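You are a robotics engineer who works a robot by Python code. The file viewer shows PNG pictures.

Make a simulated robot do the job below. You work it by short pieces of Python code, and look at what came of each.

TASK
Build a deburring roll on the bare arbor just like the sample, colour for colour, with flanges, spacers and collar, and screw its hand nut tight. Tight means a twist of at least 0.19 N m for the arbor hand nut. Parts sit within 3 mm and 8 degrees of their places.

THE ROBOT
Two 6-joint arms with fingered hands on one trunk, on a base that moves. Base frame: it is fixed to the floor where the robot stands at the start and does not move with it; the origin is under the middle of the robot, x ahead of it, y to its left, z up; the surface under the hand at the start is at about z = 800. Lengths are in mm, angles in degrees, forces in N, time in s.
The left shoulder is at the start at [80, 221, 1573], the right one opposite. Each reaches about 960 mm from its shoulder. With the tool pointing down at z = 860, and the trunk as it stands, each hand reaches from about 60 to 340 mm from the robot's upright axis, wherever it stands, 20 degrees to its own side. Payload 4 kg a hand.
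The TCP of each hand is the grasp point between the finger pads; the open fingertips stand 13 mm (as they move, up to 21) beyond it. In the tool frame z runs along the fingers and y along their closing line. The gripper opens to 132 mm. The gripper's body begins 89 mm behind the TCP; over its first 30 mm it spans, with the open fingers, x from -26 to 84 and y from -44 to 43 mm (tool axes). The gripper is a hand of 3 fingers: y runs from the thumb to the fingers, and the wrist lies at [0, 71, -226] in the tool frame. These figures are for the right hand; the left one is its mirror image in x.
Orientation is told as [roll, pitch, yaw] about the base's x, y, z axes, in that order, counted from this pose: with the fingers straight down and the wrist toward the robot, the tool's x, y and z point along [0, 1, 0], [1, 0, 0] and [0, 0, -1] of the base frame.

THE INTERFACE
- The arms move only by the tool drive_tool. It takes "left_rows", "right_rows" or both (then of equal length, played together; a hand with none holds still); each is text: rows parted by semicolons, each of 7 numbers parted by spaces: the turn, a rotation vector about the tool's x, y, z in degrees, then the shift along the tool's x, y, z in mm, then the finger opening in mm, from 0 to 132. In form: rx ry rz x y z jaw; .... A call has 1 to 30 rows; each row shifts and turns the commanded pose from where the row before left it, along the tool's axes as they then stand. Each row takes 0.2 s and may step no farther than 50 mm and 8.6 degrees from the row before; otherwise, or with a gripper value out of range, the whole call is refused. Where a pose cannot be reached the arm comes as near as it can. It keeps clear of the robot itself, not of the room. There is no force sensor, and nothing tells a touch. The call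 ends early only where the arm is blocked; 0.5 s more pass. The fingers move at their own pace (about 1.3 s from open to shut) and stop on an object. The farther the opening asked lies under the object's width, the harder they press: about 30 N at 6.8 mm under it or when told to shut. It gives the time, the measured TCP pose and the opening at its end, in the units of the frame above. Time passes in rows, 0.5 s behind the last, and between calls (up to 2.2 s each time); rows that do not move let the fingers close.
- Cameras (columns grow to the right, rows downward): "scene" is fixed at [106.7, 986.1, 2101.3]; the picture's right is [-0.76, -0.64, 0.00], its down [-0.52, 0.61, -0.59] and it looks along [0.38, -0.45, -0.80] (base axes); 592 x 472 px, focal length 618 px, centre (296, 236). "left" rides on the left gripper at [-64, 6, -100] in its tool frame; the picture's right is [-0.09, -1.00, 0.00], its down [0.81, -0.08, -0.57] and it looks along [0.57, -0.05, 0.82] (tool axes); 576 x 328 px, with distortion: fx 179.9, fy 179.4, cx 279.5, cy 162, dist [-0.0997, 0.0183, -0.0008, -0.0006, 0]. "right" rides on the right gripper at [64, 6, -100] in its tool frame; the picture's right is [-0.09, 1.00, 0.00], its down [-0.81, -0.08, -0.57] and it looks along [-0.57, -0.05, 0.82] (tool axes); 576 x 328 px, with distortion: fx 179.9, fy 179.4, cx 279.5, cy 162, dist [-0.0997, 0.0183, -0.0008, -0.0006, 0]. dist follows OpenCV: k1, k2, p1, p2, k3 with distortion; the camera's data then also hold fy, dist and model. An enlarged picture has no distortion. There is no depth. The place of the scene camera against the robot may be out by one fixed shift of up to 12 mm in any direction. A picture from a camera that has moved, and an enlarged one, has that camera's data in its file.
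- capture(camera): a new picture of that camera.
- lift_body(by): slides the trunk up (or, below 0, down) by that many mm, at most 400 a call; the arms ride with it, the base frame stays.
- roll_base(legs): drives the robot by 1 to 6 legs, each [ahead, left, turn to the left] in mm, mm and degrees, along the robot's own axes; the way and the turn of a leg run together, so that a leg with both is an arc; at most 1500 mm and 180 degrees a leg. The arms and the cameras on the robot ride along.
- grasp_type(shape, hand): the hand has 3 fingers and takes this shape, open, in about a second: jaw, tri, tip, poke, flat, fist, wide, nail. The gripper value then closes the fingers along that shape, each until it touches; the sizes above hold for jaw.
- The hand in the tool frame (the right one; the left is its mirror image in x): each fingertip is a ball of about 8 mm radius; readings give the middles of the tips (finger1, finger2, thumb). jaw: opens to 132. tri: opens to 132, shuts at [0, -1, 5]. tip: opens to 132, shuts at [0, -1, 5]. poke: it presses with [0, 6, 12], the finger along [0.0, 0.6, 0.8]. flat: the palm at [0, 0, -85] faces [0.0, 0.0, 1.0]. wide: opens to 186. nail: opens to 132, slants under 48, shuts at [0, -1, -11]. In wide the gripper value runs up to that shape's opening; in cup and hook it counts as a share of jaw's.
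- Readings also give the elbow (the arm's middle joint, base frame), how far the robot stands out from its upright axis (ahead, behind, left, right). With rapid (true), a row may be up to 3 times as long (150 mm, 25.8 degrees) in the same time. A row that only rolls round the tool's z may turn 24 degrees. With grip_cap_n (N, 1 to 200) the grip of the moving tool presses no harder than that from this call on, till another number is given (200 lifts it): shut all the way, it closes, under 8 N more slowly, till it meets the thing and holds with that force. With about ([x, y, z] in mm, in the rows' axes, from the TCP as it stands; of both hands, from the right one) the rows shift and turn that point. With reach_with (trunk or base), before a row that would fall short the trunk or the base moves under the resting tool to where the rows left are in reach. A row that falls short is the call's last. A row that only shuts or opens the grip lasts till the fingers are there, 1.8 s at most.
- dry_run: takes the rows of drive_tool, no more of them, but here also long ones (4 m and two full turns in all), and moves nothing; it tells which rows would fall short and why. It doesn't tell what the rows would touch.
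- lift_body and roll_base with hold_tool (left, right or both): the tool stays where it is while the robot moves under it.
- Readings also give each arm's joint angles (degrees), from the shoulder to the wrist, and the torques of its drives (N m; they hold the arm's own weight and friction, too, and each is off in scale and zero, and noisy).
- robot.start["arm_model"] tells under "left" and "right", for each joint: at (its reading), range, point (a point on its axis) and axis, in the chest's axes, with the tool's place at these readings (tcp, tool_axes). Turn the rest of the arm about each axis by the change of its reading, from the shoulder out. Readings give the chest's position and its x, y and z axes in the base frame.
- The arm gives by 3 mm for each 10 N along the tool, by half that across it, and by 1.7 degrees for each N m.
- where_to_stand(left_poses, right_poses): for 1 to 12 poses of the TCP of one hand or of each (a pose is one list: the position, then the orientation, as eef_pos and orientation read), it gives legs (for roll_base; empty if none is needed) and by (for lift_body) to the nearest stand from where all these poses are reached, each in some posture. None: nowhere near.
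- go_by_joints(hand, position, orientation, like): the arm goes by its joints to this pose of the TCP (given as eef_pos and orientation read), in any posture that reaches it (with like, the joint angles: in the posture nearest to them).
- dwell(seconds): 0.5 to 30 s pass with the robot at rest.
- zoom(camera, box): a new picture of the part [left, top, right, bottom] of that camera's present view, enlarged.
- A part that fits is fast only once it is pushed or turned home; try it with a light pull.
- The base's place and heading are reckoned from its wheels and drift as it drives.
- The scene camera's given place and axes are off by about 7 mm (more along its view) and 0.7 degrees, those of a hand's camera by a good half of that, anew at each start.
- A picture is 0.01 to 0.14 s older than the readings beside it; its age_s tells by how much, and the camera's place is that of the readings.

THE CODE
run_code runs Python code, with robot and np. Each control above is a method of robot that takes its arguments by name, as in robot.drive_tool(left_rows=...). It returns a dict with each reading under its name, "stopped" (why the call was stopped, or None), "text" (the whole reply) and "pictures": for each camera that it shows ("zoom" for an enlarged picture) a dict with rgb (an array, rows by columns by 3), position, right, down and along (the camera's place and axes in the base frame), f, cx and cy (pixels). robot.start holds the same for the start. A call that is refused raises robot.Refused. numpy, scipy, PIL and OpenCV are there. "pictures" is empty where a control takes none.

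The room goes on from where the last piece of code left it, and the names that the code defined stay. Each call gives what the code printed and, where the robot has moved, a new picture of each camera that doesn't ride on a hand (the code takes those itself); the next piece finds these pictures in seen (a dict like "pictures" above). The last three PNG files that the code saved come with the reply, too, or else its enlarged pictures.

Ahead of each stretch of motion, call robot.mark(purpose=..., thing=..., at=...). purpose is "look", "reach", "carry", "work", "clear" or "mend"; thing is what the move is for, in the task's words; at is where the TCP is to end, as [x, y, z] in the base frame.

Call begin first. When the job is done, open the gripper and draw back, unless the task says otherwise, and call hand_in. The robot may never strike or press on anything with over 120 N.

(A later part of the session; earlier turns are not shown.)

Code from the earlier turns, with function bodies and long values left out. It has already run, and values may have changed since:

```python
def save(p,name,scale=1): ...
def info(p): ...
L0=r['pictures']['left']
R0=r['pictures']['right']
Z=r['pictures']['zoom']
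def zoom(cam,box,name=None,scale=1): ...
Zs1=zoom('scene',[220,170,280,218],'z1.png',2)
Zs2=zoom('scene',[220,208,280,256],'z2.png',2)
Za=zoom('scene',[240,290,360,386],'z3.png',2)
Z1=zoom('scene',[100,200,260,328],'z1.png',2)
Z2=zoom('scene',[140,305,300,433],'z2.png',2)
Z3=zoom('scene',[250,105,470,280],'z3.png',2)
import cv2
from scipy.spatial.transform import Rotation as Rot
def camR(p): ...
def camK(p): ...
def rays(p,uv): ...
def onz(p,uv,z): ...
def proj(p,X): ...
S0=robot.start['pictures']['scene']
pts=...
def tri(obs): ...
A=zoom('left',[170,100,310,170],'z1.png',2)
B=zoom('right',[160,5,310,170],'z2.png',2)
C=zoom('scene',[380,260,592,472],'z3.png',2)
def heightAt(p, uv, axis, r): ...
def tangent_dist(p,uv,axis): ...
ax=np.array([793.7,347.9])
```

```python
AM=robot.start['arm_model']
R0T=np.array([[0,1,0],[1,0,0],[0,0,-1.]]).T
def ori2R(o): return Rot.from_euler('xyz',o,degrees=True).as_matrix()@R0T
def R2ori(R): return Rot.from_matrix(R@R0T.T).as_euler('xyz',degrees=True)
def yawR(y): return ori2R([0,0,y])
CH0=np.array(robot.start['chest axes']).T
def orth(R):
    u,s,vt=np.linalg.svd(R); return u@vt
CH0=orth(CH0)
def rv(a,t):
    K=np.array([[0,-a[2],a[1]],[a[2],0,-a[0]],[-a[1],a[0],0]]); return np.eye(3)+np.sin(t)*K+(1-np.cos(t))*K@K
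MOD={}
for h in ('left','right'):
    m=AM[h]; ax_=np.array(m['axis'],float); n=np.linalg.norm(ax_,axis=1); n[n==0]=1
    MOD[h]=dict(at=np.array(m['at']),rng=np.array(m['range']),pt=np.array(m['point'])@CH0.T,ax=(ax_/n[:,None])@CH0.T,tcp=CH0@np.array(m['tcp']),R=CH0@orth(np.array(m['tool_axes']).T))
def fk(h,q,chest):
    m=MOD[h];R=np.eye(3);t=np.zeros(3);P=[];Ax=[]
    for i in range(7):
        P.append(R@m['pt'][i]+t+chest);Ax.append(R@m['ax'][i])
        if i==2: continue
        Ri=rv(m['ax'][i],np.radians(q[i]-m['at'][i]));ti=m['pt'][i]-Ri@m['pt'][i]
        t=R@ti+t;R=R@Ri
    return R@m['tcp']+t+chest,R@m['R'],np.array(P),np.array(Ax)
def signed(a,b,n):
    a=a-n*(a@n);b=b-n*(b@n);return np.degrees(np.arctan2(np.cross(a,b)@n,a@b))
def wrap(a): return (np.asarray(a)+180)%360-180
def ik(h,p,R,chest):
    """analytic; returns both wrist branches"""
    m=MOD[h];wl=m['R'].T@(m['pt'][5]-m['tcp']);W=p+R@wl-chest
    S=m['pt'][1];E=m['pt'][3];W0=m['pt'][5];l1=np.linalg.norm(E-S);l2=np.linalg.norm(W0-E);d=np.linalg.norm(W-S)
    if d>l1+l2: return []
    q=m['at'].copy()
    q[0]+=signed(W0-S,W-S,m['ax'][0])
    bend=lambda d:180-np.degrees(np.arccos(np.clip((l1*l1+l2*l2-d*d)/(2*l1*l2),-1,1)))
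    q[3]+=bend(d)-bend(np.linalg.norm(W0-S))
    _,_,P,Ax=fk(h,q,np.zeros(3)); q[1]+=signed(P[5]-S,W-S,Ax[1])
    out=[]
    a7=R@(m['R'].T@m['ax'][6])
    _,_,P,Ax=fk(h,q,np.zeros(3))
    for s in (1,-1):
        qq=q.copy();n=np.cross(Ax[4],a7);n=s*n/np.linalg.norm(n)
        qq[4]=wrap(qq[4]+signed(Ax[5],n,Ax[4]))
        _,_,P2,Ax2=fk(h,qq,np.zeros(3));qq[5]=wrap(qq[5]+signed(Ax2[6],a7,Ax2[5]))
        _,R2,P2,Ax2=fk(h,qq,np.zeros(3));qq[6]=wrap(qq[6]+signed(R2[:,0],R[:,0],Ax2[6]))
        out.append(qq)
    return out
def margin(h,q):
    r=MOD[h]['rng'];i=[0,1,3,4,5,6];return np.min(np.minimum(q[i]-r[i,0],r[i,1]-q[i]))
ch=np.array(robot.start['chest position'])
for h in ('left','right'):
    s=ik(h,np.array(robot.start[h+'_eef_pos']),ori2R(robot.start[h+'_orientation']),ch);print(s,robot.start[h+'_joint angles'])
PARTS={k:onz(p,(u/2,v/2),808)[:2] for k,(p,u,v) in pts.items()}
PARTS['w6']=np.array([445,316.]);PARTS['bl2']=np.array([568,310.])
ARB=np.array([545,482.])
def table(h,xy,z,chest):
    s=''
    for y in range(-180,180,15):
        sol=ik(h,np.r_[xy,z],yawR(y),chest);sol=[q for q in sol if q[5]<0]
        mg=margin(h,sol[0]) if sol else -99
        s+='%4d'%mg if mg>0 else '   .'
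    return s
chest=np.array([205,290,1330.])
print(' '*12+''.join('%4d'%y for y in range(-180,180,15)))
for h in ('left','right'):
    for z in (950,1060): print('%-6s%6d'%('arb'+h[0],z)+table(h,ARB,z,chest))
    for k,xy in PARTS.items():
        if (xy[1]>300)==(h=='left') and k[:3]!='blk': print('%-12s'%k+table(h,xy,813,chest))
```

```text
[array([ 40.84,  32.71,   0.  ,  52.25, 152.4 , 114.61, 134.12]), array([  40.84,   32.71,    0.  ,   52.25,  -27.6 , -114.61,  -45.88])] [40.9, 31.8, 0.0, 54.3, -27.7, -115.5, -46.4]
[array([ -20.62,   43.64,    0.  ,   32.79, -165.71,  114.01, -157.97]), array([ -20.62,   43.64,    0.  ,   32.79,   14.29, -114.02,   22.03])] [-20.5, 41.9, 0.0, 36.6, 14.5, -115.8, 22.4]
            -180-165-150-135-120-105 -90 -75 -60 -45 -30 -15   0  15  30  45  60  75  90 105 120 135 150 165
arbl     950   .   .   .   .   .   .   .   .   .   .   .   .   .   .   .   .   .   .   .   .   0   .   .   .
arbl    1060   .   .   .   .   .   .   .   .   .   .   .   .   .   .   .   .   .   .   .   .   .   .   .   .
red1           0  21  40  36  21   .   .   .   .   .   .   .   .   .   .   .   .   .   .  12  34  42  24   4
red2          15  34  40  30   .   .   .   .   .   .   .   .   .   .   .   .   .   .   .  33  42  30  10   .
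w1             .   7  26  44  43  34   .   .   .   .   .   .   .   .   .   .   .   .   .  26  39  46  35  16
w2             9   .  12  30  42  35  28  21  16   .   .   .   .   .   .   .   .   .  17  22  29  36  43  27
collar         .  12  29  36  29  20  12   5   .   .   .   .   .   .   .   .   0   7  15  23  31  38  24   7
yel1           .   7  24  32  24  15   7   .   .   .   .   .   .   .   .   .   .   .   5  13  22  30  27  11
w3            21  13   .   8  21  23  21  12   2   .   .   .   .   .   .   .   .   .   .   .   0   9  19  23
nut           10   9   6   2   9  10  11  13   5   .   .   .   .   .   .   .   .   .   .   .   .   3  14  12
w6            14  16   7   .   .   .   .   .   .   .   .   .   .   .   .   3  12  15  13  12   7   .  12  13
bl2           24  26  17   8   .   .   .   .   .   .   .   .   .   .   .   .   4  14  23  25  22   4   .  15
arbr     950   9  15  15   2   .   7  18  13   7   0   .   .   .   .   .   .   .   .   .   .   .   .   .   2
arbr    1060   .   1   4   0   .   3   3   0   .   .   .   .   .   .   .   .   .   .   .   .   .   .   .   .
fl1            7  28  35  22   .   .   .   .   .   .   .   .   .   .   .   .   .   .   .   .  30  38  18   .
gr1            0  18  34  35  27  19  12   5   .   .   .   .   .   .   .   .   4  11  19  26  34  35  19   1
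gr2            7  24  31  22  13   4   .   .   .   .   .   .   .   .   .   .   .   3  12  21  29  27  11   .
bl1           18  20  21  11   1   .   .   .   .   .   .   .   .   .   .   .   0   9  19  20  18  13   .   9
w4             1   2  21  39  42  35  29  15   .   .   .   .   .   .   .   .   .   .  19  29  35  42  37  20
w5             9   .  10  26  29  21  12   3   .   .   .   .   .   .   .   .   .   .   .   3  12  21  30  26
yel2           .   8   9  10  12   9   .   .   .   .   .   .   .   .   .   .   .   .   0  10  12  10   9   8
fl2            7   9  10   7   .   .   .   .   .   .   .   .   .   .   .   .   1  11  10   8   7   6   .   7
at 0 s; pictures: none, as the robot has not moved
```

```python
import time,itertools
# fast vectorised planar IK for stand search
def fast(h,p,yaws,bx,by,hd,cz):
    m=MOD[h];S=m['pt'][1];l1=np.linalg.norm(m['pt'][3]-S);l2=np.linalg.norm(m['pt'][5]-m['pt'][3])
    c,s=np.cos(np.radians(hd)),np.sin(np.radians(hd))
    Sw=np.array([bx+c*(S[0]+4)-s*S[1],by+s*(S[0]+4)+c*S[1],cz+S[2]])
    y=np.radians(yaws);u=np.c_[np.cos(y),np.sin(y),0*y]
    W=p+71*u+[0,0,226];a7=0.643*u+[0,0,0.766]
    D=W-Sw;d=np.linalg.norm(D,axis=1);rho=np.hypot(D[:,0],D[:,1]);az=np.arctan2(D[:,1],D[:,0]);el=np.arctan2(D[:,2],rho)
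    ok=d<l1+l2-12;d=np.minimum(d,l1+l2-1)
    a=np.arccos(np.clip((l1*l1+d*d-l2*l2)/(2*l1*d),-1,1));e1=el-a
    E=Sw+l1*np.c_[np.cos(e1)*np.cos(az),np.cos(e1)*np.sin(az),np.sin(e1)]
    f=(W-E)/np.linalg.norm(W-E,axis=1)[:,None]
    j6=np.degrees(np.arccos(np.clip(-(f*a7).sum(1),-1,1)))
    rel=wrap(yaws-np.degrees(az))
    mg=np.minimum(115-j6,107-np.abs(wrap(np.degrees(az)-hd)))
    mg=np.minimum(mg,(l1+l2-d)/1.5)
    bend=180-np.degrees(np.arccos(np.clip((l1*l1+l2*l2-d*d)/(2*l1*l2),-1,1)))
    mg=np.minimum(mg,140-bend)
    mg=np.minimum(mg,(172-np.abs(rel))*1.5)
    # clearance of arm to sample / arbor
    for ob in (np.array([794,348.]),ARB):
        for P,Q,r in ((Sw+0*E,E,70),(E,W,55)):
            t=np.linspace(0,1,9)[:,None,None];X=P[None]+(Q-P)[None]*t
            dh=np.maximum(np.hypot(X[...,0]-ob[0],X[...,1]-ob[1])-38,0);dv=np.maximum(X[...,2]-1040,0)
            mg=np.minimum(mg,(np.hypot(dh,dv).min(0)-r)/1.5)
    mg[~ok]=-50
    return mg,rel
yaws=np.arange(-180,180,6.)
PARTS['w7']=np.array([560,190.])
need=[k for k in PARTS if k[:3]!='blk']
res=[]
t0=time.time()
for bx,by,hd,cz in itertools.product(range(150,400,40),range(60,400,50),(-15,0,15,30),range(1330,1560,35)):
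    ar={h:min(fast(h,np.r_[ARB,z],yaws,bx,by,hd,cz)[0].max() for z in (950,1055)) for h in ('left','right')}
    if min(ar.values())<2: continue
    worst=min(ar.values());wk='arb'
    for k in need:
        v=max(min(fast(h,np.r_[PARTS[k],z],yaws,bx,by,hd,cz)[0].max() for z in (813,)) for h in ('left','right'))
        if v<worst: worst=v;wk=k
        if worst<0: break
    res.append((worst,wk,bx,by,hd,cz,ar))
res.sort(key=lambda r:-r[0])
for r in res[:25]: print(round(r[0],1),r[1:6],{k:round(v,1) for k,v in r[6].items()})
print(time.time()-t0)
```

```text
10.8 ('arb', 350, 60, 0, 1505) {'left': np.float64(10.8), 'right': np.float64(27.9)}
10.2 ('w2', 350, 110, 0, 1540) {'left': np.float64(11.9), 'right': np.float64(33.3)}
10.0 ('w2', 390, 60, 0, 1540) {'left': np.float64(14.0), 'right': np.float64(20.9)}
9.8 ('arb', 390, 110, 0, 1540) {'left': np.float64(9.8), 'right': np.float64(30.2)}
9.4 ('arb', 390, 160, 15, 1540) {'left': np.float64(9.4), 'right': np.float64(39.0)}
9.1 ('fl2', 310, 310, 30, 1470) {'left': np.float64(10.8), 'right': np.float64(16.4)}
9.1 ('arb', 390, 60, 0, 1505) {'left': np.float64(9.1), 'right': np.float64(27.7)}
8.9 ('arb', 310, 110, 0, 1505) {'left': np.float64(8.9), 'right': np.float64(36.7)}
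8.8 ('arb', 350, 160, 0, 1540) {'left': np.float64(8.8), 'right': np.float64(34.9)}
8.8 ('w2', 390, 60, 15, 1505) {'left': np.float64(10.6), 'right': np.float64(38.9)}
8.6 ('arb', 350, 360, 0, 1540) {'left': np.float64(8.6), 'right': np.float64(28.8)}
8.4 ('arb', 310, 60, 0, 1470) {'left': np.float64(8.4), 'right': np.float64(32.5)}
8.0 ('arb', 350, 360, 15, 1505) {'left': np.float64(8.0), 'right': np.float64(20.0)}
7.8 ('arb', 390, 210, 15, 1540) {'left': np.float64(7.8), 'right': np.float64(38.9)}
7.8 ('red1', 230, 360, 30, 1435) {'left': np.float64(18.1), 'right': np.float64(9.7)}
7.5 ('arb', 390, 260, 15, 1540) {'left': np.float64(7.5), 'right': np.float64(35.8)}
7.2 ('arb', 350, 160, 15, 1505) {'left': np.float64(7.2), 'right': np.float64(37.1)}
7.2 ('arb', 310, 310, 30, 1435) {'left': np.float64(7.2), 'right': np.float64(12.9)}
7.1 ('arb', 390, 110, 15, 1505) {'left': np.float64(7.1), 'right': np.float64(38.3)}
7.0 ('arb', 350, 110, 0, 1505) {'left': np.float64(7.0), 'right': np.float64(33.7)}
6.9 ('arb', 390, 160, 0, 1540) {'left': np.float64(6.9), 'right': np.float64(31.5)}
6.8 ('arb', 350, 310, 0, 1540) {'left': np.float64(6.8), 'right': np.float64(35.1)}
6.7 ('arb', 390, 110, 30, 1470) {'left': np.float64(6.7), 'right': np.float64(33.8)}
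6.7 ('arb', 390, 360, 0, 1540) {'left': np.float64(6.7), 'right': np.float64(28.1)}
6.5 ('red1', 270, 310, 30, 1400) {'left': np.float64(8.0), 'right': np.float64(10.2)}
9.03113079071045
at 0 s; pictures: none, as the robot has not moved
```

```python
def base_clear(bx,by,hd):
    c,s=np.cos(np.radians(hd)),np.sin(np.radians(hd));best=1e9
    for L in [(420,-85),(465,-85),(420,-130)]:
        d=np.array(L)-[bx,by];l=np.abs([c*d[0]+s*d[1],-s*d[0]+c*d[1]])-np.array([190,190])
        best=min(best,np.linalg.norm(np.maximum(l,0))-100)
    return best
res=[]
for bx,by,hd,cz in itertools.product(range(170,340,20),range(160,560,30),(-10,0,10,20,30,40),range(1380,1580,25)):
    if base_clear(bx,by,hd)<40: continue
    ar={h:min(fast(h,np.r_[ARB,z],yaws,bx,by,hd,cz)[0].max() for z in (950,1050)) for h in ('left','right')}
    if min(ar.values())<5: continue
    worst=min(ar.values());wk='arb'
    for k in need:
        v=max(fast(h,np.r_[PARTS[k],813],yaws,bx,by,hd,cz)[0].max() for h in ('left','right'))
        if v<worst: worst=v;wk=k
        if worst<4: break
    res.append((worst,wk,bx,by,hd,cz,ar))
res.sort(key=lambda r:-r[0])
for r in res[:30]: print(round(r[0],1),r[1:6],{k:float(round(v,1)) for k,v in r[6].items()},base_clear(*r[2:5]).round())
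```

```text
11.9 ('red1', 330, 430, 10, 1505) {'left': 12.8, 'right': 15.2} 233.0
11.1 ('red1', 290, 400, 20, 1480) {'left': 14.5, 'right': 13.4} 210.0
10.7 ('arb', 310, 370, 20, 1480) {'left': 10.7, 'right': 15.6} 175.0
10.4 ('red1', 270, 400, 20, 1455) {'left': 13.6, 'right': 11.1} 217.0
10.2 ('arb', 290, 430, 20, 1480) {'left': 16.4, 'right': 10.2} 238.0
10.2 ('red1', 310, 430, 10, 1480) {'left': 11.0, 'right': 12.9} 236.0
10.1 ('arb', 290, 400, 20, 1455) {'left': 11.7, 'right': 10.1} 210.0
9.8 ('arb', 310, 310, 30, 1455) {'left': 9.8, 'right': 15.5} 107.0
9.7 ('fl1', 310, 460, 10, 1480) {'left': 13.0, 'right': 10.1} 266.0
9.7 ('fl2', 330, 280, 30, 1480) {'left': 10.2, 'right': 21.6} 71.0
9.6 ('arb', 330, 430, 10, 1480) {'left': 9.6, 'right': 12.3} 233.0
9.6 ('red1', 270, 400, 20, 1480) {'left': 16.7, 'right': 14.1} 217.0
9.5 ('red1', 290, 430, 10, 1455) {'left': 9.7, 'right': 11.0} 240.0
9.4 ('red1', 270, 340, 30, 1430) {'left': 12.6, 'right': 10.6} 153.0
9.3 ('arb', 290, 310, 30, 1430) {'left': 9.3, 'right': 13.4} 117.0
9.3 ('fl2', 290, 340, 30, 1430) {'left': 9.9, 'right': 9.6} 143.0
9.3 ('red1', 250, 340, 30, 1430) {'left': 14.8, 'right': 11.1} 163.0
9.3 ('arb', 330, 460, 10, 1480) {'left': 11.7, 'right': 9.3} 262.0
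9.2 ('arb', 310, 280, 30, 1455) {'left': 9.2, 'right': 19.1} 81.0
9.2 ('arb', 250, 430, 20, 1455) {'left': 17.5, 'right': 9.2} 252.0
9.2 ('fl2', 310, 400, 20, 1455) {'left': 9.8, 'right': 9.3} 203.0
9.2 ('fl2', 310, 400, 20, 1480) {'left': 12.7, 'right': 12.2} 203.0
9.2 ('fl2', 310, 400, 20, 1505) {'left': 15.7, 'right': 15.8} 203.0
9.2 ('w1', 290, 400, 20, 1505) {'left': 17.4, 'right': 16.4} 210.0
9.1 ('fl2', 270, 280, 40, 1430) {'left': 16.0, 'right': 12.6} 86.0
9.1 ('red1', 270, 370, 20, 1430) {'left': 9.1, 'right': 11.5} 189.0
9.0 ('red1', 310, 340, 20, 1480) {'left': 9.8, 'right': 18.7} 147.0
9.0 ('fl2', 290, 250, 40, 1405) {'left': 10.8, 'right': 13.4} 50.0
9.0 ('fl2', 290, 250, 40, 1430) {'left': 13.0, 'right': 16.1} 50.0
9.0 ('red1', 290, 370, 20, 1455) {'left': 10.0, 'right': 13.5} 182.0
at 0 s; pictures: none, as the robot has not moved
```

```python
def Rz(a): return Rot.from_euler('z',a,degrees=True).as_matrix()
def ikw(h,p,R,st,branch=-1):
    bx,by,hd,cz=st;Q=Rz(hd)
    sol=ik(h,Q.T@(np.asarray(p,float)-[bx,by,0]),Q.T@R,np.array([4,1.5,cz]))
    sol=[q for q in sol if np.sign(q[5])==branch]
    return sol[0] if sol else None
def fkw(h,q,st):
    bx,by,hd,cz=st;Q=Rz(hd);p,R,P,Ax=fk(h,q,np.array([4,1.5,cz]));o=np.array([bx,by,0])
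    return Q@p+o,Q@R,P@Q.T+o
def table(h,xy,z,st):
    s=''
    for y in range(-180,180,15):
        q=ikw(h,np.r_[xy,z],yawR(y),st);mg=margin(h,q) if q is not None else -99
        s+='%4d'%mg if mg>0 else '   .'
    return s
def show(st):
    print(st);print(' '*12+''.join('%4d'%y for y in range(-180,180,15)))
    for h in ('left','right'):
        for z in (950,1050): print('%-6s%6d'%('arb'+h[0],z)+table(h,ARB,z,st))
        for k in need:
            t=table(h,PARTS[k],813,st)
            if t.strip(' .'): print('%-12s'%k+t)
show((270,350,28,1445))
D=zoom('scene',[380,240,480,360],'z1.png',2)
E_=zoom('right',[200,160,400,260],'z2.png',2)
F_=zoom('scene',[330,60,530,220],'z3.png',2)
```

```text
(270, 350, 28, 1445)
            -180-165-150-135-120-105 -90 -75 -60 -45 -30 -15   0  15  30  45  60  75  90 105 120 135 150 165
arbl     950  13  18  20  15   6   .   .   .   .   .   .   .   .   .   .   .   .   0   9  19  19  17   6   .
arbl    1050   5   6   8   1   .   .   .   .   .   .   .   .   .   .   .   .   .   .   .   4   7   6   3   .
w2             5   8  23   .   .   .   .   .   .   .   .   .   .   .   .   .   .   .   .   .   .   .   .  24
collar         6  30  43  35  22   .   .   .   .   .   .   .   .   .   .   .   .   .   .  24  36  43  27   2
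yel1           2  23  42  46  37  28  20  13   7   3   1   0   0   1   3   7  12  19  27  36  45  44  25   4
w3            19   .  12  33  42  37  27  17   8   1   .   .   .   .   .   .   .   .   6  14  24  34  43  39
nut           25   .  18  29  30  32  25  15   7   .   .   .   .   .   .   .   .   .   5  13  23  32  31  30
w5            29  28  27  15   .   .   .   .   .   .   .   .   .   .   .   .  33  40  39  38  16   .  15  30
yel2           8   8   8   .   .   .   .   .   .   .   .   .   .   .  22  22  21  20  18  10   .  12  11   9
fl2            .   .   .   .   .   .   .   .   .   .   .   .   .   .   .   .   .   .   9   .   6   4   .   .
w6            16  15  15  12   4   .   .   .   .   .   .   .   .   3  11  20  30  38  35  27   5   3  21  18
bl2           32  31  30  22  14   6   0   .   .   .   .   .   .   1   8  16  24  34  43  41  22   0   6  27
w7            21  20  20  20  14   9   5   3   2   1   2   4   8  13  19  27  35  35  34  27   6   0  22  23
arbr     950  10  19  17  15   5   .  15  16  18  14   5   .   .   .   .   .   .   .   .   .   .   .   .   0
arbr    1050   .   4   5   3   2   .   3   4   6   0   .   .   .   .   .   .   .   .   .   .   .   .   .   .
red1          30   8   .  22  42  52  44  36  30   .   .   .   .   .   .   .   .   .   .  27  34  41  49  48
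red2          12   .  15  35  49  40  31  23  15   9   5   1   0   .   0   2   5  10  16  24  32  41  50  33
w1            44  26   2   7  31  42  35  21   .   .   .   .   .   .   .   .   .   .   .   .   .   .  25  37
w2             .  28  22   .  16  30  16   .   .   .   .   .   .   .   .   .   .   .   .   .   .   .   .   .
collar        42  23   2   4  25  44  44  36  27  19  12   6   2   0   .   .   0   3   7  13  20  28  36  45
yel1          45  38  19   .   8  29  46  40  31  22  13   6   0   .   .   .   .   .   .   3   9  17  26  35
w3            31  40  49  36  16   .  11  32  49  42  33  25  17  11   6   3   1   0   1   2   5  10  15  23
nut           21  30  37  39  32  12   .  15  35  47  38  28  20  12   5   .   .   .   .   .   .   0   6  13
fl1           32  47  46  41  34  17   .   .   .   .   .   .   .   .   .   .  28  38  45  53  41  20   .  10
gr1           28  46  41  32  23  14   7   1   .   .   .   .   .   .   3  10  18  26  35  45  39  20   .   7
gr2           25  23  22  16   8   0   .   .   .   .   .   .   .   .   6  14  24  34  40  39  18   .  14  28
bl1            .   .   .   .   .   .   .   .   .   .   .   .   3  11  21  24  22  20  16   2   7   3   .   .
w4             0  22  40  45  36  27  19  11   5   0   .   .   .   .   .   4  10  17  25  34  43  45  27   6
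w5             6  28  29  30  30  19  10   2   .   .   .   .   .   .   .   .   1   9  18  29  30  29  28   9
yel2           .   .   .   .   .   .   .   .   .   .   .   .   2   9  17  27  24  21  19  14   1   .   .   .
fl2            .   .   .   .   .   .   .   .   .   .   .   4   5   6   6   4   0   .   .   .   .   .   .   .
w6            12  12  10  11  16  16   .  16  19  21  24  20  12   5   .   .   .   .   .   .   .   .   .   5
bl2           27  25  23   .  23  25  27  28  22  13   5   .   .   .   .   .   .   .   .   .   6  14  24  28
w7             .  15  17  20  23  19  11   5   .   .   .   .   .   .   .   .   .   5  12  20  23  20  17  15
at 0 s; pictures: z1.png, z2.png, z3.png
```

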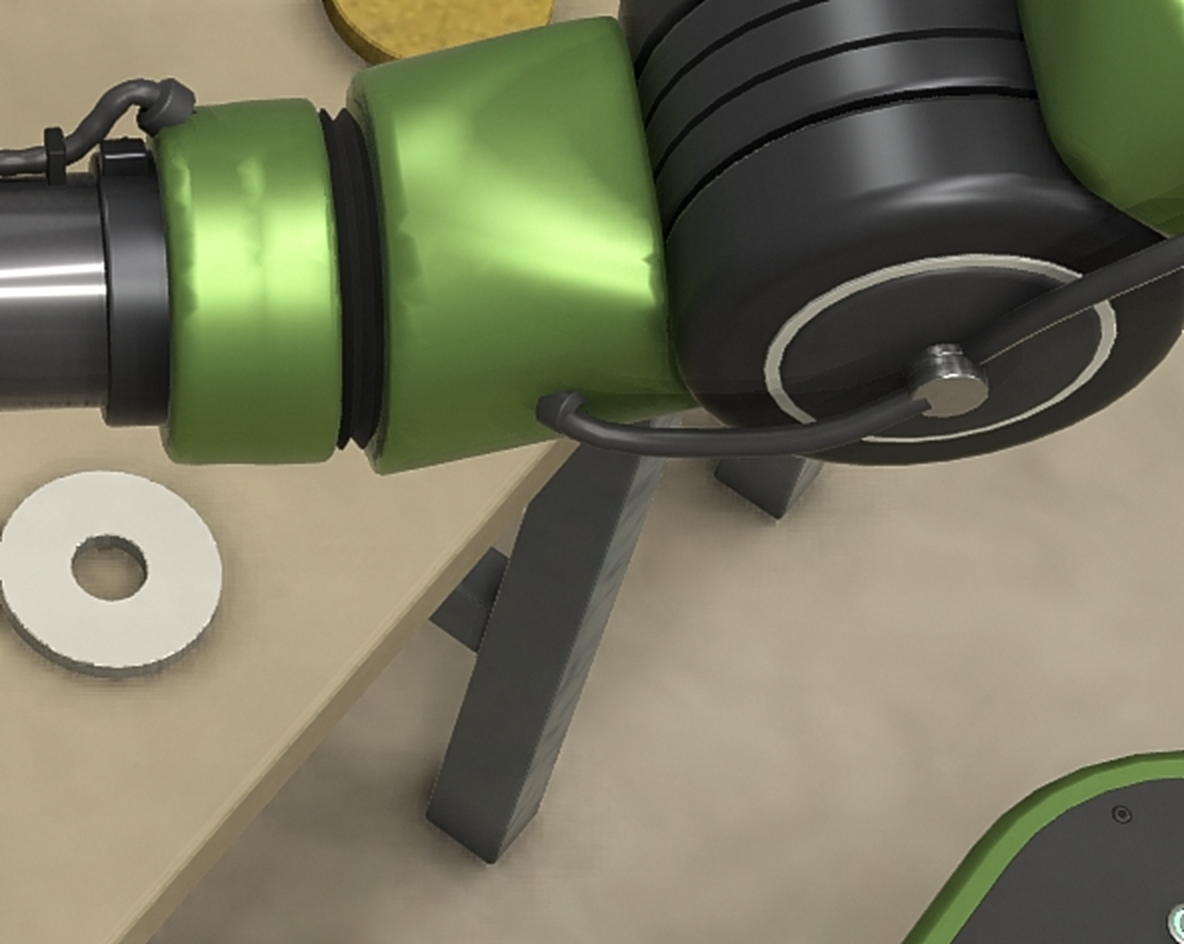

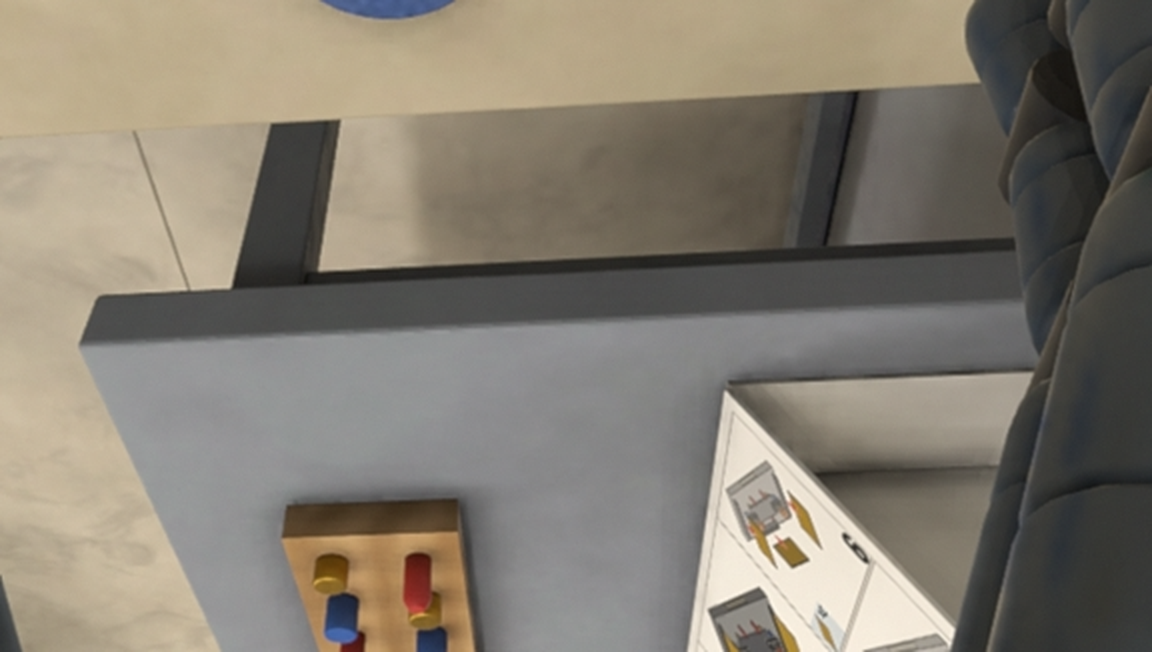

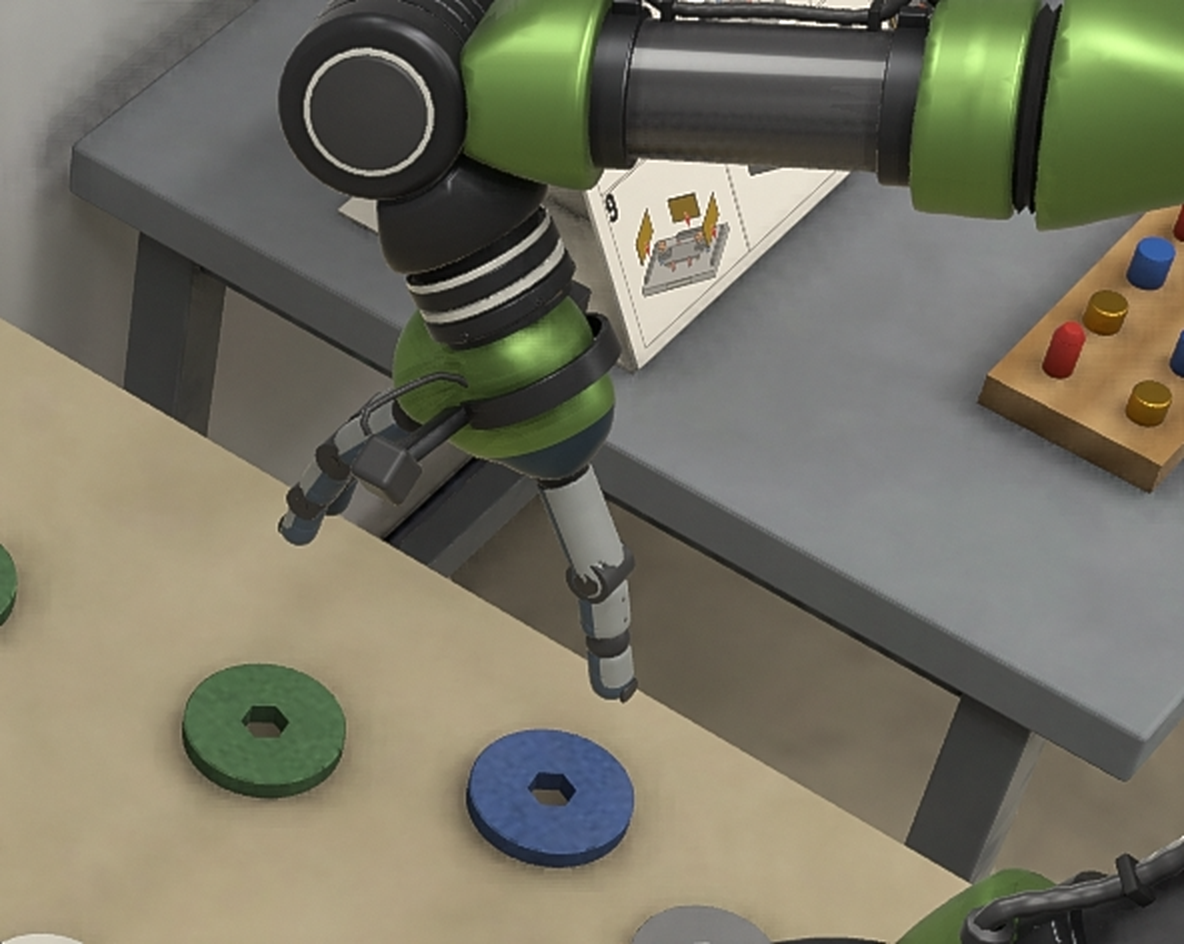

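```python
def rows_from(p0,R0,poses,jaws):
    rows=[];p=np.array(p0,float);R=R0
    for (p1,R1),j in zip(poses,jaws):
        r=Rot.from_matrix(R.T@R1).as_rotvec(degrees=True);t=R.T@(np.asarray(p1)-p)
        rows.append(' '.join('%.3f'%v for v in np.r_[r,t,j]));p=np.array(p1,float);R=R1
    return '; '.join(rows)
def cur_equiv(p,R,st):
    bx,by,hd,cz=st;Q=Rz(hd);return Q.T@(np.asarray(p,float)-[bx,by,cz])+[1.5,.7,1573.9],Q.T@R
st=(270,350,28,1460)
for h,yw in (('left',-150),('right',-150),('right',-70),('left',140)):
    p,R=cur_equiv(np.r_[ARB,1050],yawR(yw),st)
    print(h,yw,p,R2ori(R),ikw(h,np.r_[ARB,1050],yawR(yw),st))
    r=robot.where_to_stand(**{h+'_poses':[list(p)+list(R2ori(R))]});print(r['text'])
    r=robot.dry_run(**{h+'_rows':rows_from(robot.start[h+'_eef_pos'],ori2R(robot.start[h+'_orientation']),[(p,R)],[100])});print(r['text'])
```

```text
left -150 [ 306.28  -11.86 1163.9 ] [   0.    0. -178.] [ -56.58   -6.39    0.    136.72  -34.41 -103.9  -137.92]
legs: []
by: 0.0
left hand would fall short: row 1 (row 1: joint 5 at its end (1 is at the shoulder); short by 645.0 mm and 177.0 degrees; another posture of the arm reaches the last pose; with reach_with the robot looks for a place from which the rows are in reach)
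left fingertips at the last pose, as now bent (base frame): [[231.0, -4.0, 1160.0], [232.0, -28.0, 1160.0], [381.0, -11.0, 1161.0]]
right -150 [ 306.28  -11.86 1163.9 ] [   0.    0. -178.] [ -53.16   -9.97    0.    140.09  -30.62 -100.68 -142.69]
legs: []
by: 0.0
right hand would fall short: row 1 (row 1: joint 5 at its end (1 is at the shoulder); short by 326.0 mm and 178.0 degrees; another posture of the arm reaches the last pose; with reach_with the robot looks for a place from which the rows are in reach)
right fingertips at the last pose, as now bent (base frame): [[231.0, -28.0, 1159.0], [230.0, -4.0, 1159.0], [379.0, -11.0, 1161.0]]
right -70 [ 306.28  -11.86 1163.9 ] [  0.   0. -98.] [-32.84 -10.21   0.   140.31  29.58 -99.9  144.02]
legs: []
by: 0.0
right hand would fall short: row 1 (row 1: joint 5 at its end (1 is at the shoulder); short by 327.0 mm and 98.0 degrees; another posture of the arm reaches the last pose; with reach_with the robot looks for a place from which the rows are in reach)
right fingertips at the last pose, as now bent (base frame): [[306.0, -88.0, 1159.0], [282.0, -85.0, 1159.0], [315.0, 61.0, 1161.0]]
left 140 [ 306.28  -11.86 1163.9 ] [  0.   0. 112.] [-39.94  -9.75   0.   139.9   17.63 -93.46 158.89]
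legs: []
by: 0.0
left hand would fall short: row 1 (row 1: joint 5 at its end (1 is at the shoulder); short by 647.0 mm and 112.0 degrees; another posture of the arm reaches the last pose; with reach_with the robot looks for a place from which the rows are in reach)
left fingertips at the last pose, as now bent (base frame): [[289.0, 60.0, 1160.0], [267.0, 51.0, 1160.0], [334.0, -83.0, 1161.0]]
at 0 s; pictures: scene
```

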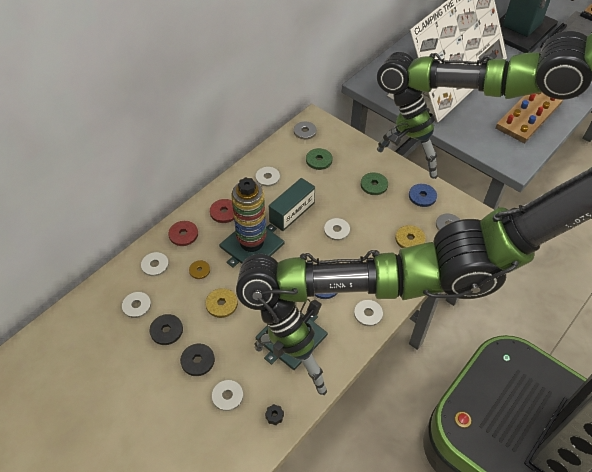

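```python
res=[]
for bx,by,hd,cz in itertools.product(range(210,350,20),range(220,520,25),(-10,0,10,20,30,40),range(1330,1580,25)):
    if base_clear(bx,by,hd)<40: continue
    ar=min(fast('right',np.r_[ARB,z],yaws,bx,by,hd,cz)[0].max() for z in (950,1050))
    if ar<8: continue
    al=min(fast('left',np.r_[ARB,z],yaws,bx,by,hd,cz)[0].max() for z in (950,1050))
    v={k:fast('right',np.r_[PARTS[k],813],yaws,bx,by,hd,cz)[0].max() for k in need}
    bad=[k for k in v if v[k]<6]
    res.append((len(bad),-min([ar]+[v[k] for k in v if k not in bad]),bx,by,hd,cz,round(float(ar),1),round(float(al),1),bad))
res.sort()
for r in res[:40]: print(r[0],round(-r[1],1),r[2:])
```

```text
0 11.3 (290, 420, 20, 1480, 11.3, 15.6, [])
0 10.6 (330, 445, 10, 1480, 10.6, 10.6, [])
0 10.4 (290, 395, 20, 1455, 10.4, 11.4, [])
0 10.3 (330, 420, 10, 1455, 10.3, 5.7, [])
0 10.1 (310, 370, 20, 1455, 13.0, 7.9, [])
0 9.7 (310, 420, 10, 1455, 11.4, 7.1, [])
0 9.6 (290, 445, 10, 1455, 9.6, 10.7, [])
0 9.4 (310, 395, 20, 1480, 12.7, 12.5, [])
0 9.4 (310, 395, 20, 1455, 10.0, 9.3, [])
0 9.3 (270, 420, 20, 1455, 9.3, 14.6, [])
0 9.0 (310, 445, 10, 1480, 11.7, 11.9, [])
0 8.9 (290, 370, 20, 1430, 10.7, 7.2, [])
0 8.7 (290, 445, 20, 1480, 8.7, 17.3, [])
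0 8.7 (310, 445, 10, 1455, 8.9, 9.2, [])
0 8.6 (310, 345, 20, 1430, 12.8, 4.1, [])
0 8.5 (250, 395, 20, 1430, 9.7, 12.8, [])
0 8.5 (230, 420, 20, 1430, 8.6, 16.4, [])
0 8.4 (330, 470, 0, 1455, 8.4, 5.9, [])
0 8.4 (310, 395, 10, 1430, 11.1, 2.7, [])
0 8.3 (230, 395, 30, 1455, 9.1, 21.9, [])
0 8.3 (310, 420, 20, 1480, 10.6, 13.7, [])
0 8.3 (310, 420, 20, 1505, 13.6, 16.6, [])
0 8.2 (330, 320, 20, 1405, 12.8, -1.8, [])
0 8.2 (250, 345, 30, 1430, 10.5, 15.0, [])
0 8.1 (250, 420, 20, 1455, 10.2, 16.5, [])
0 8.1 (330, 470, 10, 1480, 8.1, 12.6, [])
0 8.1 (270, 445, 10, 1430, 8.1, 9.2, [])
0 8.0 (330, 395, 10, 1430, 10.5, 1.0, [])
0 7.9 (290, 420, 10, 1430, 9.2, 5.9, [])
0 7.3 (310, 445, 20, 1480, 8.0, 15.4, [])
0 7.3 (310, 445, 20, 1505, 11.2, 18.4, [])
0 7.3 (230, 370, 30, 1430, 9.1, 18.0, [])
0 7.2 (310, 320, 20, 1405, 13.2, 0.1, [])
0 7.1 (290, 420, 20, 1455, 8.3, 13.0, [])
0 6.9 (230, 395, 20, 1405, 8.5, 12.3, [])
0 6.8 (330, 345, 20, 1430, 12.1, 1.9, [])
0 6.8 (330, 345, 20, 1455, 15.1, 4.6, [])
0 6.5 (310, 370, 20, 1430, 9.7, 5.2, [])
0 6.5 (330, 395, 10, 1455, 12.8, 3.8, [])
0 6.3 (330, 445, 0, 1430, 8.6, 0.9, [])
at 0 s; pictures: none, as the robot has not moved
```

```python
CAM=np.array([106.7,986.1,2101.3])
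def los_clear(bx,by,hd,cz):
    S=np.array([bx,by])+Rz(hd)[:2,:2]@[80,221];b=1e9
    for zt in (830,1040):
        T=np.r_[ARB,zt]
        for z in np.linspace(cz-70,cz+150,6):
            X=CAM+(T-CAM)*(z-CAM[2])/(T[2]-CAM[2]);b=min(b,np.linalg.norm(X[:2]-S))
    return b
def bestpos(h,p,st,lo=20,hi=180):
    mg,rel=fast(h,p,yaws,*st);mg=np.where((rel>lo)&(rel<hi),mg,-50);i=mg.argmax();return mg[i],yaws[i]
res=[]
need2=[k for k in need if k!='fl2']
for st in itertools.product(range(210,350,15),range(240,480,20),(0,10,20,30,40),range(1380,1560,20)):
    if base_clear(*st[:3])<40 or los_clear(*st)<125: continue
    ar=min(bestpos('right',np.r_[ARB,z],st)[0] for z in (950,1050))
    if ar<8: continue
    v={k:bestpos('right',np.r_[PARTS[k],813],st)[0] for k in need2}
    bad=[k for k in v if v[k]<6]
    res.append((len(bad),-min([ar]+[v[k] for k in v if k not in bad]),st,round(float(ar),1),round(los_clear(*st)),bad,min(v,key=v.get)))
res.sort()
for r in res[:15]: print(r[0],round(-r[1],1),r[2:])
print()
for r in [r for r in res if r[0]==1][:12]: print(r[0],round(-r[1],1),r[2:])
print()
for r in [r for r in res if r[0]==2][:12]: print(r[0],round(-r[1],1),r[2:])
print('table left corners',onz(L0,np.array([(570,520),(180,483)])/2,800),'bin',onz(L0,np.array([(700,480),(720,560)])/2,150),'wall foot',onz(L0,np.array([(620,500),(1100,510)])/2,0),'shelf',onz(L0,np.array([(860,470),(1140,480)])/2,800))
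```

```text
0 9.5 ((285, 380, 30, 1500), 14.1, 143, [], 'w2')
0 9.2 ((285, 360, 30, 1480), 13.5, 156, [], 'red2')
0 9.2 ((285, 400, 30, 1500), 11.6, 129, [], 'w6')
0 8.4 ((300, 380, 30, 1500), 13.2, 132, [], 'w6')
0 8.1 ((270, 400, 30, 1500), 12.6, 141, [], 'red2')
0 7.7 ((270, 380, 30, 1480), 11.9, 154, [], 'yel1')
0 7.5 ((240, 340, 40, 1480), 12.9, 239, [], 'red2')
0 6.9 ((330, 340, 30, 1500), 16.9, 135, [], 'red2')
0 6.9 ((315, 360, 30, 1500), 14.9, 133, [], 'red2')
0 6.9 ((255, 340, 40, 1480), 12.0, 228, [], 'bl1')
0 6.9 ((240, 320, 40, 1460), 12.5, 253, [], 'yel1')
0 6.8 ((285, 380, 30, 1480), 11.4, 143, [], 'red2')
0 6.3 ((255, 400, 30, 1480), 10.5, 152, [], 'yel1')
0 6.2 ((240, 360, 40, 1480), 10.9, 226, [], 'yel1')
1 12.5 ((330, 320, 30, 1460), 14.4, 148, ['red2'], 'red2')

1 12.5 ((330, 320, 30, 1460), 14.4, 148, ['red2'], 'red2')
1 12.4 ((315, 340, 30, 1480), 14.4, 147, ['red2'], 'red2')
1 12.3 ((300, 340, 30, 1460), 12.8, 158, ['red2'], 'red2')
1 12.3 ((315, 340, 30, 1460), 12.3, 146, ['red2'], 'red2')
1 11.9 ((330, 320, 30, 1440), 12.5, 148, ['red2'], 'red2')
1 11.7 ((315, 360, 30, 1480), 12.6, 133, ['red2'], 'red2')
1 11.7 ((315, 360, 30, 1520), 17.4, 133, ['w2'], 'w2')
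1 11.7 ((330, 320, 30, 1520), 22.1, 153, ['w2'], 'w2')
1 11.6 ((315, 340, 30, 1520), 20.1, 147, ['w2'], 'w2')
1 11.3 ((300, 360, 30, 1480), 12.8, 145, ['red2'], 'red2')
1 11.3 ((345, 300, 30, 1440), 14.7, 150, ['red2'], 'red2')
1 11.3 ((345, 300, 30, 1460), 16.7, 152, ['red2'], 'red2')

2 12.8 ((300, 300, 30, 1420), 12.9, 184, ['red1', 'red2'], 'red2')
2 12.1 ((315, 320, 30, 1480), 17.3, 159, ['red2', 'w2'], 'w2')
2 11.6 ((330, 300, 30, 1480), 19.5, 163, ['red2', 'w2'], 'w2')
2 11.6 ((285, 300, 40, 1500), 18.2, 232, ['w2', 'bl1'], 'w2')
2 11.3 ((345, 300, 30, 1480), 18.7, 154, ['red2', 'w2'], 'w2')
2 11.3 ((315, 320, 20, 1400), 12.3, 126, ['red1', 'red2'], 'red2')
2 11.2 ((300, 280, 40, 1460), 15.3, 234, ['red2', 'bl1'], 'red2')
2 11.1 ((285, 300, 40, 1460), 13.2, 232, ['red2', 'bl1'], 'red2')
2 10.8 ((345, 280, 30, 1460), 18.9, 168, ['red2', 'w2'], 'w2')
2 10.8 ((300, 280, 40, 1440), 13.4, 234, ['red2', 'bl1'], 'red2')
2 10.7 ((300, 340, 40, 1520), 16.0, 195, ['bl1', 'yel2'], 'bl1')
2 10.7 ((345, 300, 30, 1420), 12.3, 150, ['red1', 'red2'], 'red2')
table left corners [[ 375.76 1124.59  800.  ]
 [1036.72 1116.75  800.  ]] bin [[-374.   2041.54  150.  ]
 [-867.96 3022.35  150.  ]] wall foot [[  -95.11  2519.79     0.  ]
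 [-3742.36  2604.31     0.  ]] shelf [[ -58.24  963.41  800.  ]
 [-587.98  966.58  800.  ]]
at 0 s; pictures: none, as the robot has not moved
```

```python
print('skirting foot',onz(F_,np.array([(455,570),(535,505)])/2,0),onz(E_,np.array([(785,245),(808,100)])/2,0))
print('table far edge R cam',onz(R0,np.array([(980,320),(1140,125)])/2,800), 'right edge',onz(R0,np.array([(380,358),(700,340)])/2,800))
print('sign top',[onz(Z,uv,860).round() for uv in [(377,172),(440,214),(576,92),(517,54)]],[onz(Z,uv,800).round() for uv in [(381,246),(440,284),(573,164)]])
SAMP=np.array([794,348.]);WALL=1045
def spheres(h,q,st,w=96,held=0):
    p,R,P=fkw(h,q,st);sx=1 if h=='right' else -1
    L=[]
    for x,s in ((12,1),(-12,1),(0,-1)):
        L+= [(x,s*(w/2+8),5,9),(x,s*(w/2+10),-15,11),(x,s*(w/2+10),-35,13),(x,s*(w/4+24),-62,14)]
    L+=[(0,3,-125,48),(0,28,-165,42),(0,50,-195,42),(0,71,-226,52),(sx*68,6,-108,22),(-sx*52,0,-130,18)]
    if held: L+=[(28*np.cos(a),28*np.sin(a),7,10) for a in np.arange(0,6.28,.785)]
    L=np.array(L,float);C=L[:,:3]@R.T+p;r=L[:,3];nh=len(r)
    t=np.linspace(0,1,7)[:,None]
    C=np.r_[C,P[1]+(P[3]-P[1])*t,P[3]+(P[5]-P[3])*t];r=np.r_[r,[62]*6+[72],[60,50,46,40,40,42,50]]
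    return C,r,nh
def cyl(C,xy,rad,top):
    dh=np.hypot(C[:,0]-xy[0],C[:,1]-xy[1])-rad;dv=C[:,2]-top
    return np.where((dh>0)|(dv>0),np.hypot(np.maximum(dh,0),np.maximum(dv,0)),np.maximum(dh,dv))
def box(C,lo,hi):
    d=np.maximum(np.array(lo)-C,C-np.array(hi));return np.where(d.max(1)>0,np.linalg.norm(np.maximum(d,0),axis=1),d.max(1))
STACKTOP=840
def clear(h,q,st,w=96,held=0,arb=True,detail=False):
    C,r,nh=spheres(h,q,st,w,held)
    d={'sample':min((cyl(C,SAMP,38,1018)-r).min(),(cyl(C,SAMP,22,1043)-r).min()),'wall':(WALL-C[:,0]-r).min(),'sign':(box(C,(762,150,790),(822,272,865))-r).min()}
    if arb: d['arbor']=min((cyl(C,ARB,11,1036)-r).min(),(cyl(C,ARB,38,STACKTOP)-r).min())
    else: d['arbor_arm']=(cyl(C[nh:],ARB,38,1036)-r[nh:]).min()
    return d if detail else min(d.values())
def show2(st,h='right'):
    ys=range(-180,180,15);print(' '*8+''.join('%6d'%y for y in ys))
    for k,xy,z in [('arb950',ARB,950),('arb1055',ARB,1055)]+[(k,PARTS[k],813) for k in need]:
        s=''
        for y in ys:
            q=ikw(h,np.r_[xy,z],yawR(y),st)
            if q is None or margin(h,q)<0: s+='     .'
            else: s+='%3d/%-2d'%(margin(h,q),np.clip(clear(h,q,st,arb=k[:3]!='arb'),-9,99))
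        print('%-8s'%k+s)
ST=(285,370,30,1490);show2(ST)
```

```text
skirting foot [[1009.78 -887.94    0.  ]
 [1001.06 -989.24    0.  ]] [[ 1011.11 -1147.06     0.  ]
 [ 1012.51  -849.02     0.  ]]
table far edge R cam [[1025.45 -180.64  800.  ]
 [1024.6     0.17  800.  ]] right edge [[ 372.33 -170.24  800.  ]
 [ 708.43 -176.3   800.  ]]
sign top [array([816., 254., 860.]), array([766., 254., 860.]), array([765., 127., 860.]), array([813., 126., 860.])] [array([809., 261., 800.]), array([762., 260., 800.]), array([760., 133., 800.])]
          -180  -165  -150  -135  -120  -105   -90   -75   -60   -45   -30   -15     0    15    30    45    60    75    90   105   120   135   150   165
arb950   14/93 22/93 20/93 18/93 10/93     . 16/93 19/93 20/93 22/93 11/93  2/93     .     .     .     .     .     .     .     .     .     .     .  4/93
arb1055   0/99  7/99  5/99  4/99  3/99     .  3/99  4/99  6/99  6/99     .     .     .     .     .     .     .     .     .     .     .     .     .     .
red1     31/-5  7/-9  2/-9 27/-9 48/-7 52/1  46/-2 38/-1 27/0      .     .     .     .     .     .     .     .     .     . 25/19 37/24 45/32 51/18 51/4 
red2     11/-9     . 22/13 42/25 53/34 43/29 34/26 26/26 19/28 14/13 10/2   7/-4  6/-6  6/-4  7/2   8/13 11/19 16/7  22/-4 30/-9 39/-9 48/-9 52/-9 33/-9
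w1       42/33 28/35  1/41 10/38 36/26 40/18 33/14 16/15     .     .     .     .     .     .     .     .     .     .     .     .     .     . 24/41 36/35
w2           . 27/90 25/95     . 20/81 29/72 14/69     .     .     .     .     .     .     .     .     .     .     .     .     .     .     .     .     .
collar   45/24 25/35  1/19  7/4  30/-4 49/-9 49/-9 39/-9 31/-9 23/-3 16/9  11/24  7/35  5/47  4/57  4/49  5/41  8/40 12/45 18/55 24/53 33/37 42/25 51/20
yel1     50/32 43/40 22/49     . 11/59 34/43 52/31 45/26 35/27 26/32 18/39 11/51  5/60  0/72     .     .     .     .  2/59  8/47 14/39 22/35 31/27 40/26
w3       34/41 43/33 51/27 42/19 22/6      . 11/-7 33/-6 52/0  48/7  39/11 30/21 22/32 16/40 11/51  8/63  7/73  6/79  6/79  7/75 10/67 14/59 19/52 26/47
nut      24/89 33/86 36/84 37/76 39/66 19/55     . 14/31 36/20 52/11 44/7  35/12 26/17 18/22 11/32  6/42  2/50     .     .     .  1/78  5/81 10/84 17/87
fl1      42/15 41/17 36/23 23/20     .     .     .     .     .     .     .     .     .     .     .     .     . 23/15 36/16 43/17 42/23 19/31     . 18/17
gr1      37/99 40/99 39/99 35/99 26/99 19/94 12/86  7/85  3/89  1/89  1/78  1/71  3/68  7/71 12/78 18/89 26/95 35/86 44/83 53/84 38/84 17/90     . 16/99
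gr2      16/99 15/99 15/99 15/99 11/99  4/99     .     .     .     .     .     .  1/99  8/99 15/99 24/99 34/99 39/99 37/99 34/99 11/99     . 22/99 19/99
bl1          .     .     .     .     .     .     .     .     .     .     .  5/99 12/99 15/99 16/99 15/99 13/99 11/99  7/99     .     .     .     .     .
w4        7/27 30/27 49/35 49/48 39/46 30/38 22/34 16/35 10/37  7/22  4/11  3/4   3/1   5/4   7/11 11/22 17/37 24/43 32/41 41/44 51/45 45/35 25/29  2/26
w5       28/34 31/36 33/41 36/51 29/56 20/47 12/45  5/45     .     .     .     .     .     .     .  5/42 12/52 20/65 29/76 36/77 33/70 31/55 28/43     .
yel2         .     .     .     .     .     .     .     .     .     .  1/99  7/99 13/99 21/99 24/99 24/99 22/99 16/99  6/99     .     .     .     .     .
fl2          .     .     .     .     .     .     .     .     .     .     .     .     .     .     .     .     .     .     .     .     .     .     .     .
w6        4/99     .     .     .     .     . 12/96 16/99 17/99 19/98 22/92 24/94 21/99 14/87  9/73  4/63  1/59     .     .     .     .     .  2/99  7/99
bl2      25/93 23/93 21/97  4/94 22/81 24/71 26/65 29/65 25/71 17/81 10/91  4/78  0/71     .     .     .     .     .  1/40  6/40 12/48 20/61 28/78 27/97
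w7       16/99 17/99 15/99 17/99 21/99 16/99 10/99  5/99  1/99     .     .     .     .     .  2/99  6/99 11/99 16/99 23/99 23/99 21/99 18/99 16/99  0/99
at 0 s; pictures: none, as the robot has not moved
```

```python
WALL=1028
def onx(p,uv,x):
    d=rays(p,uv)[0];o=np.array(p['position']);return o+d*(x-o[0])/d[0]
for nm,uv in [('box top far',(377,497)),('box top left',(328,545)),('box top near',(385,592)),('box top right',(435,545)),('box bottom near',(388,668))]:
    print(nm,[ (onx(Za,np.array(uv)/2,x)-robot.start['left_eef_pos']).round() for x in (435,450,465)])
def score(st):
    out={}
    def best(xy,z,ys,arb=True):
        b=(-99,0)
        for y in ys:
            q=ikw('right',np.r_[xy,z],yawR(y),st)
            if q is None: continue
            m=margin('right',q)
            if m>b[0]:
                m=min(m,clear('right',q,st,arb=arb))
                if m>b[0]: b=(round(float(m),1),y)
        return b
    out['a+']=best(ARB,1052,range(185,240,10),False);out['a-']=best(ARB,1052,range(-85,-35,10),False)
    out['w2']=best(PARTS['w2'],813,range(185,225,10));out['red2']=best(PARTS['red2'],813,range(-150,-100,10))
    out['red1']=best(PARTS['red1'],813,range(110,170,10));out['fl1']=best(PARTS['fl1'],813,range(100,150,10))
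    out['bl1']=best(PARTS['bl1'],813,range(0,90,15));out['yel2']=best(PARTS['yel2'],813,range(0,90,15));out['w6']=best(PARTS['w6'],813,range(-75,0,15))
    return out
for st in [(285,370,30,1490),(285,370,30,1515),(300,350,30,1505),(310,340,30,1505),(300,360,27,1510),(315,350,25,1510),(320,330,28,1500),(300,340,30,1490)]:
    print(st,round(los_clear(*st)),score(st))
```

```text
box top far [array([ -8.,  48., 180.]), array([  7.,  33., 138.]), array([22., 17., 95.])]
box top left [array([ -8.,  61., 182.]), array([  7.,  46., 139.]), array([22., 31., 96.])]
box top near [array([ -8.,  48., 143.]), array([ 7., 32., 98.]), array([22., 16., 54.])]
box top right [array([ -8.,  34., 141.]), array([ 7., 18., 96.]), array([22.,  2., 51.])]
box bottom near [array([ -8.,  48., 113.]), array([ 7., 32., 67.]), array([22., 16., 21.])]
(285, 370, 30, 1490) 149 {'a+': (8.3, 195), 'a-': (7.4, -55), 'w2': (32.1, 205), 'red2': (28.8, -130), 'red1': (13.1, 140), 'fl1': (11.4, 130), 'bl1': (16.2, 30), 'yel2': (24.7, 30), 'w6': (24.8, -15)}
(285, 370, 30, 1515) 149 {'a+': (11.4, 195), 'a-': (11.1, -45), 'w2': (10.6, 215), 'red2': (28.8, -130), 'red1': (13.1, 140), 'fl1': (11.8, 140), 'bl1': (16.2, 30), 'yel2': (24.7, 30), 'w6': (26.5, -15)}
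(300, 350, 30, 1505) 151 {'a+': (11.2, 205), 'a-': (12.1, -45), 'w2': (19.8, 215), 'red2': (28.8, -130), 'red1': (13.1, 140), 'fl1': (11.8, 140), 'bl1': (15.5, 30), 'yel2': (24.9, 45), 'w6': (27.4, -15)}
(310, 340, 30, 1505) 150 {'a+': (12.6, 205), 'a-': (12.8, -45), 'w2': (17.3, 215), 'red2': (28.8, -130), 'red1': (13.1, 140), 'fl1': (11.8, 140), 'bl1': (14.6, 30), 'yel2': (23.9, 30), 'w6': (28.4, -15)}
(300, 360, 27, 1510) 134 {'a+': (11.7, 205), 'a-': (11.9, -45), 'w2': (-99, 0), 'red2': (28.8, -130), 'red1': (13.1, 140), 'fl1': (11.8, 140), 'bl1': (19.9, 30), 'yel2': (30.5, 30), 'w6': (28.1, -15)}
(315, 350, 25, 1510) 123 {'a+': (13.9, 205), 'a-': (13.5, -45), 'w2': (-99, 0), 'red2': (28.8, -130), 'red1': (13.1, 140), 'fl1': (11.8, 140), 'bl1': (21.8, 30), 'yel2': (28.6, 30), 'w6': (29.7, -15)}
(320, 330, 28, 1500) 143 {'a+': (12.9, 205), 'a-': (13.7, -45), 'w2': (-99, 0), 'red2': (28.8, -130), 'red1': (13.1, 140), 'fl1': (11.8, 140), 'bl1': (17.4, 30), 'yel2': (25.6, 30), 'w6': (30.2, -15)}
(300, 340, 30, 1490) 158 {'a+': (10.8, 205), 'a-': (10.1, -45), 'w2': (24.3, 215), 'red2': (28.8, -130), 'red1': (13.1, 140), 'fl1': (11.8, 140), 'bl1': (16.5, 30), 'yel2': (27.8, 30), 'w6': (27.8, -15)}
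at 0 s; pictures: none, as the robot has not moved
```

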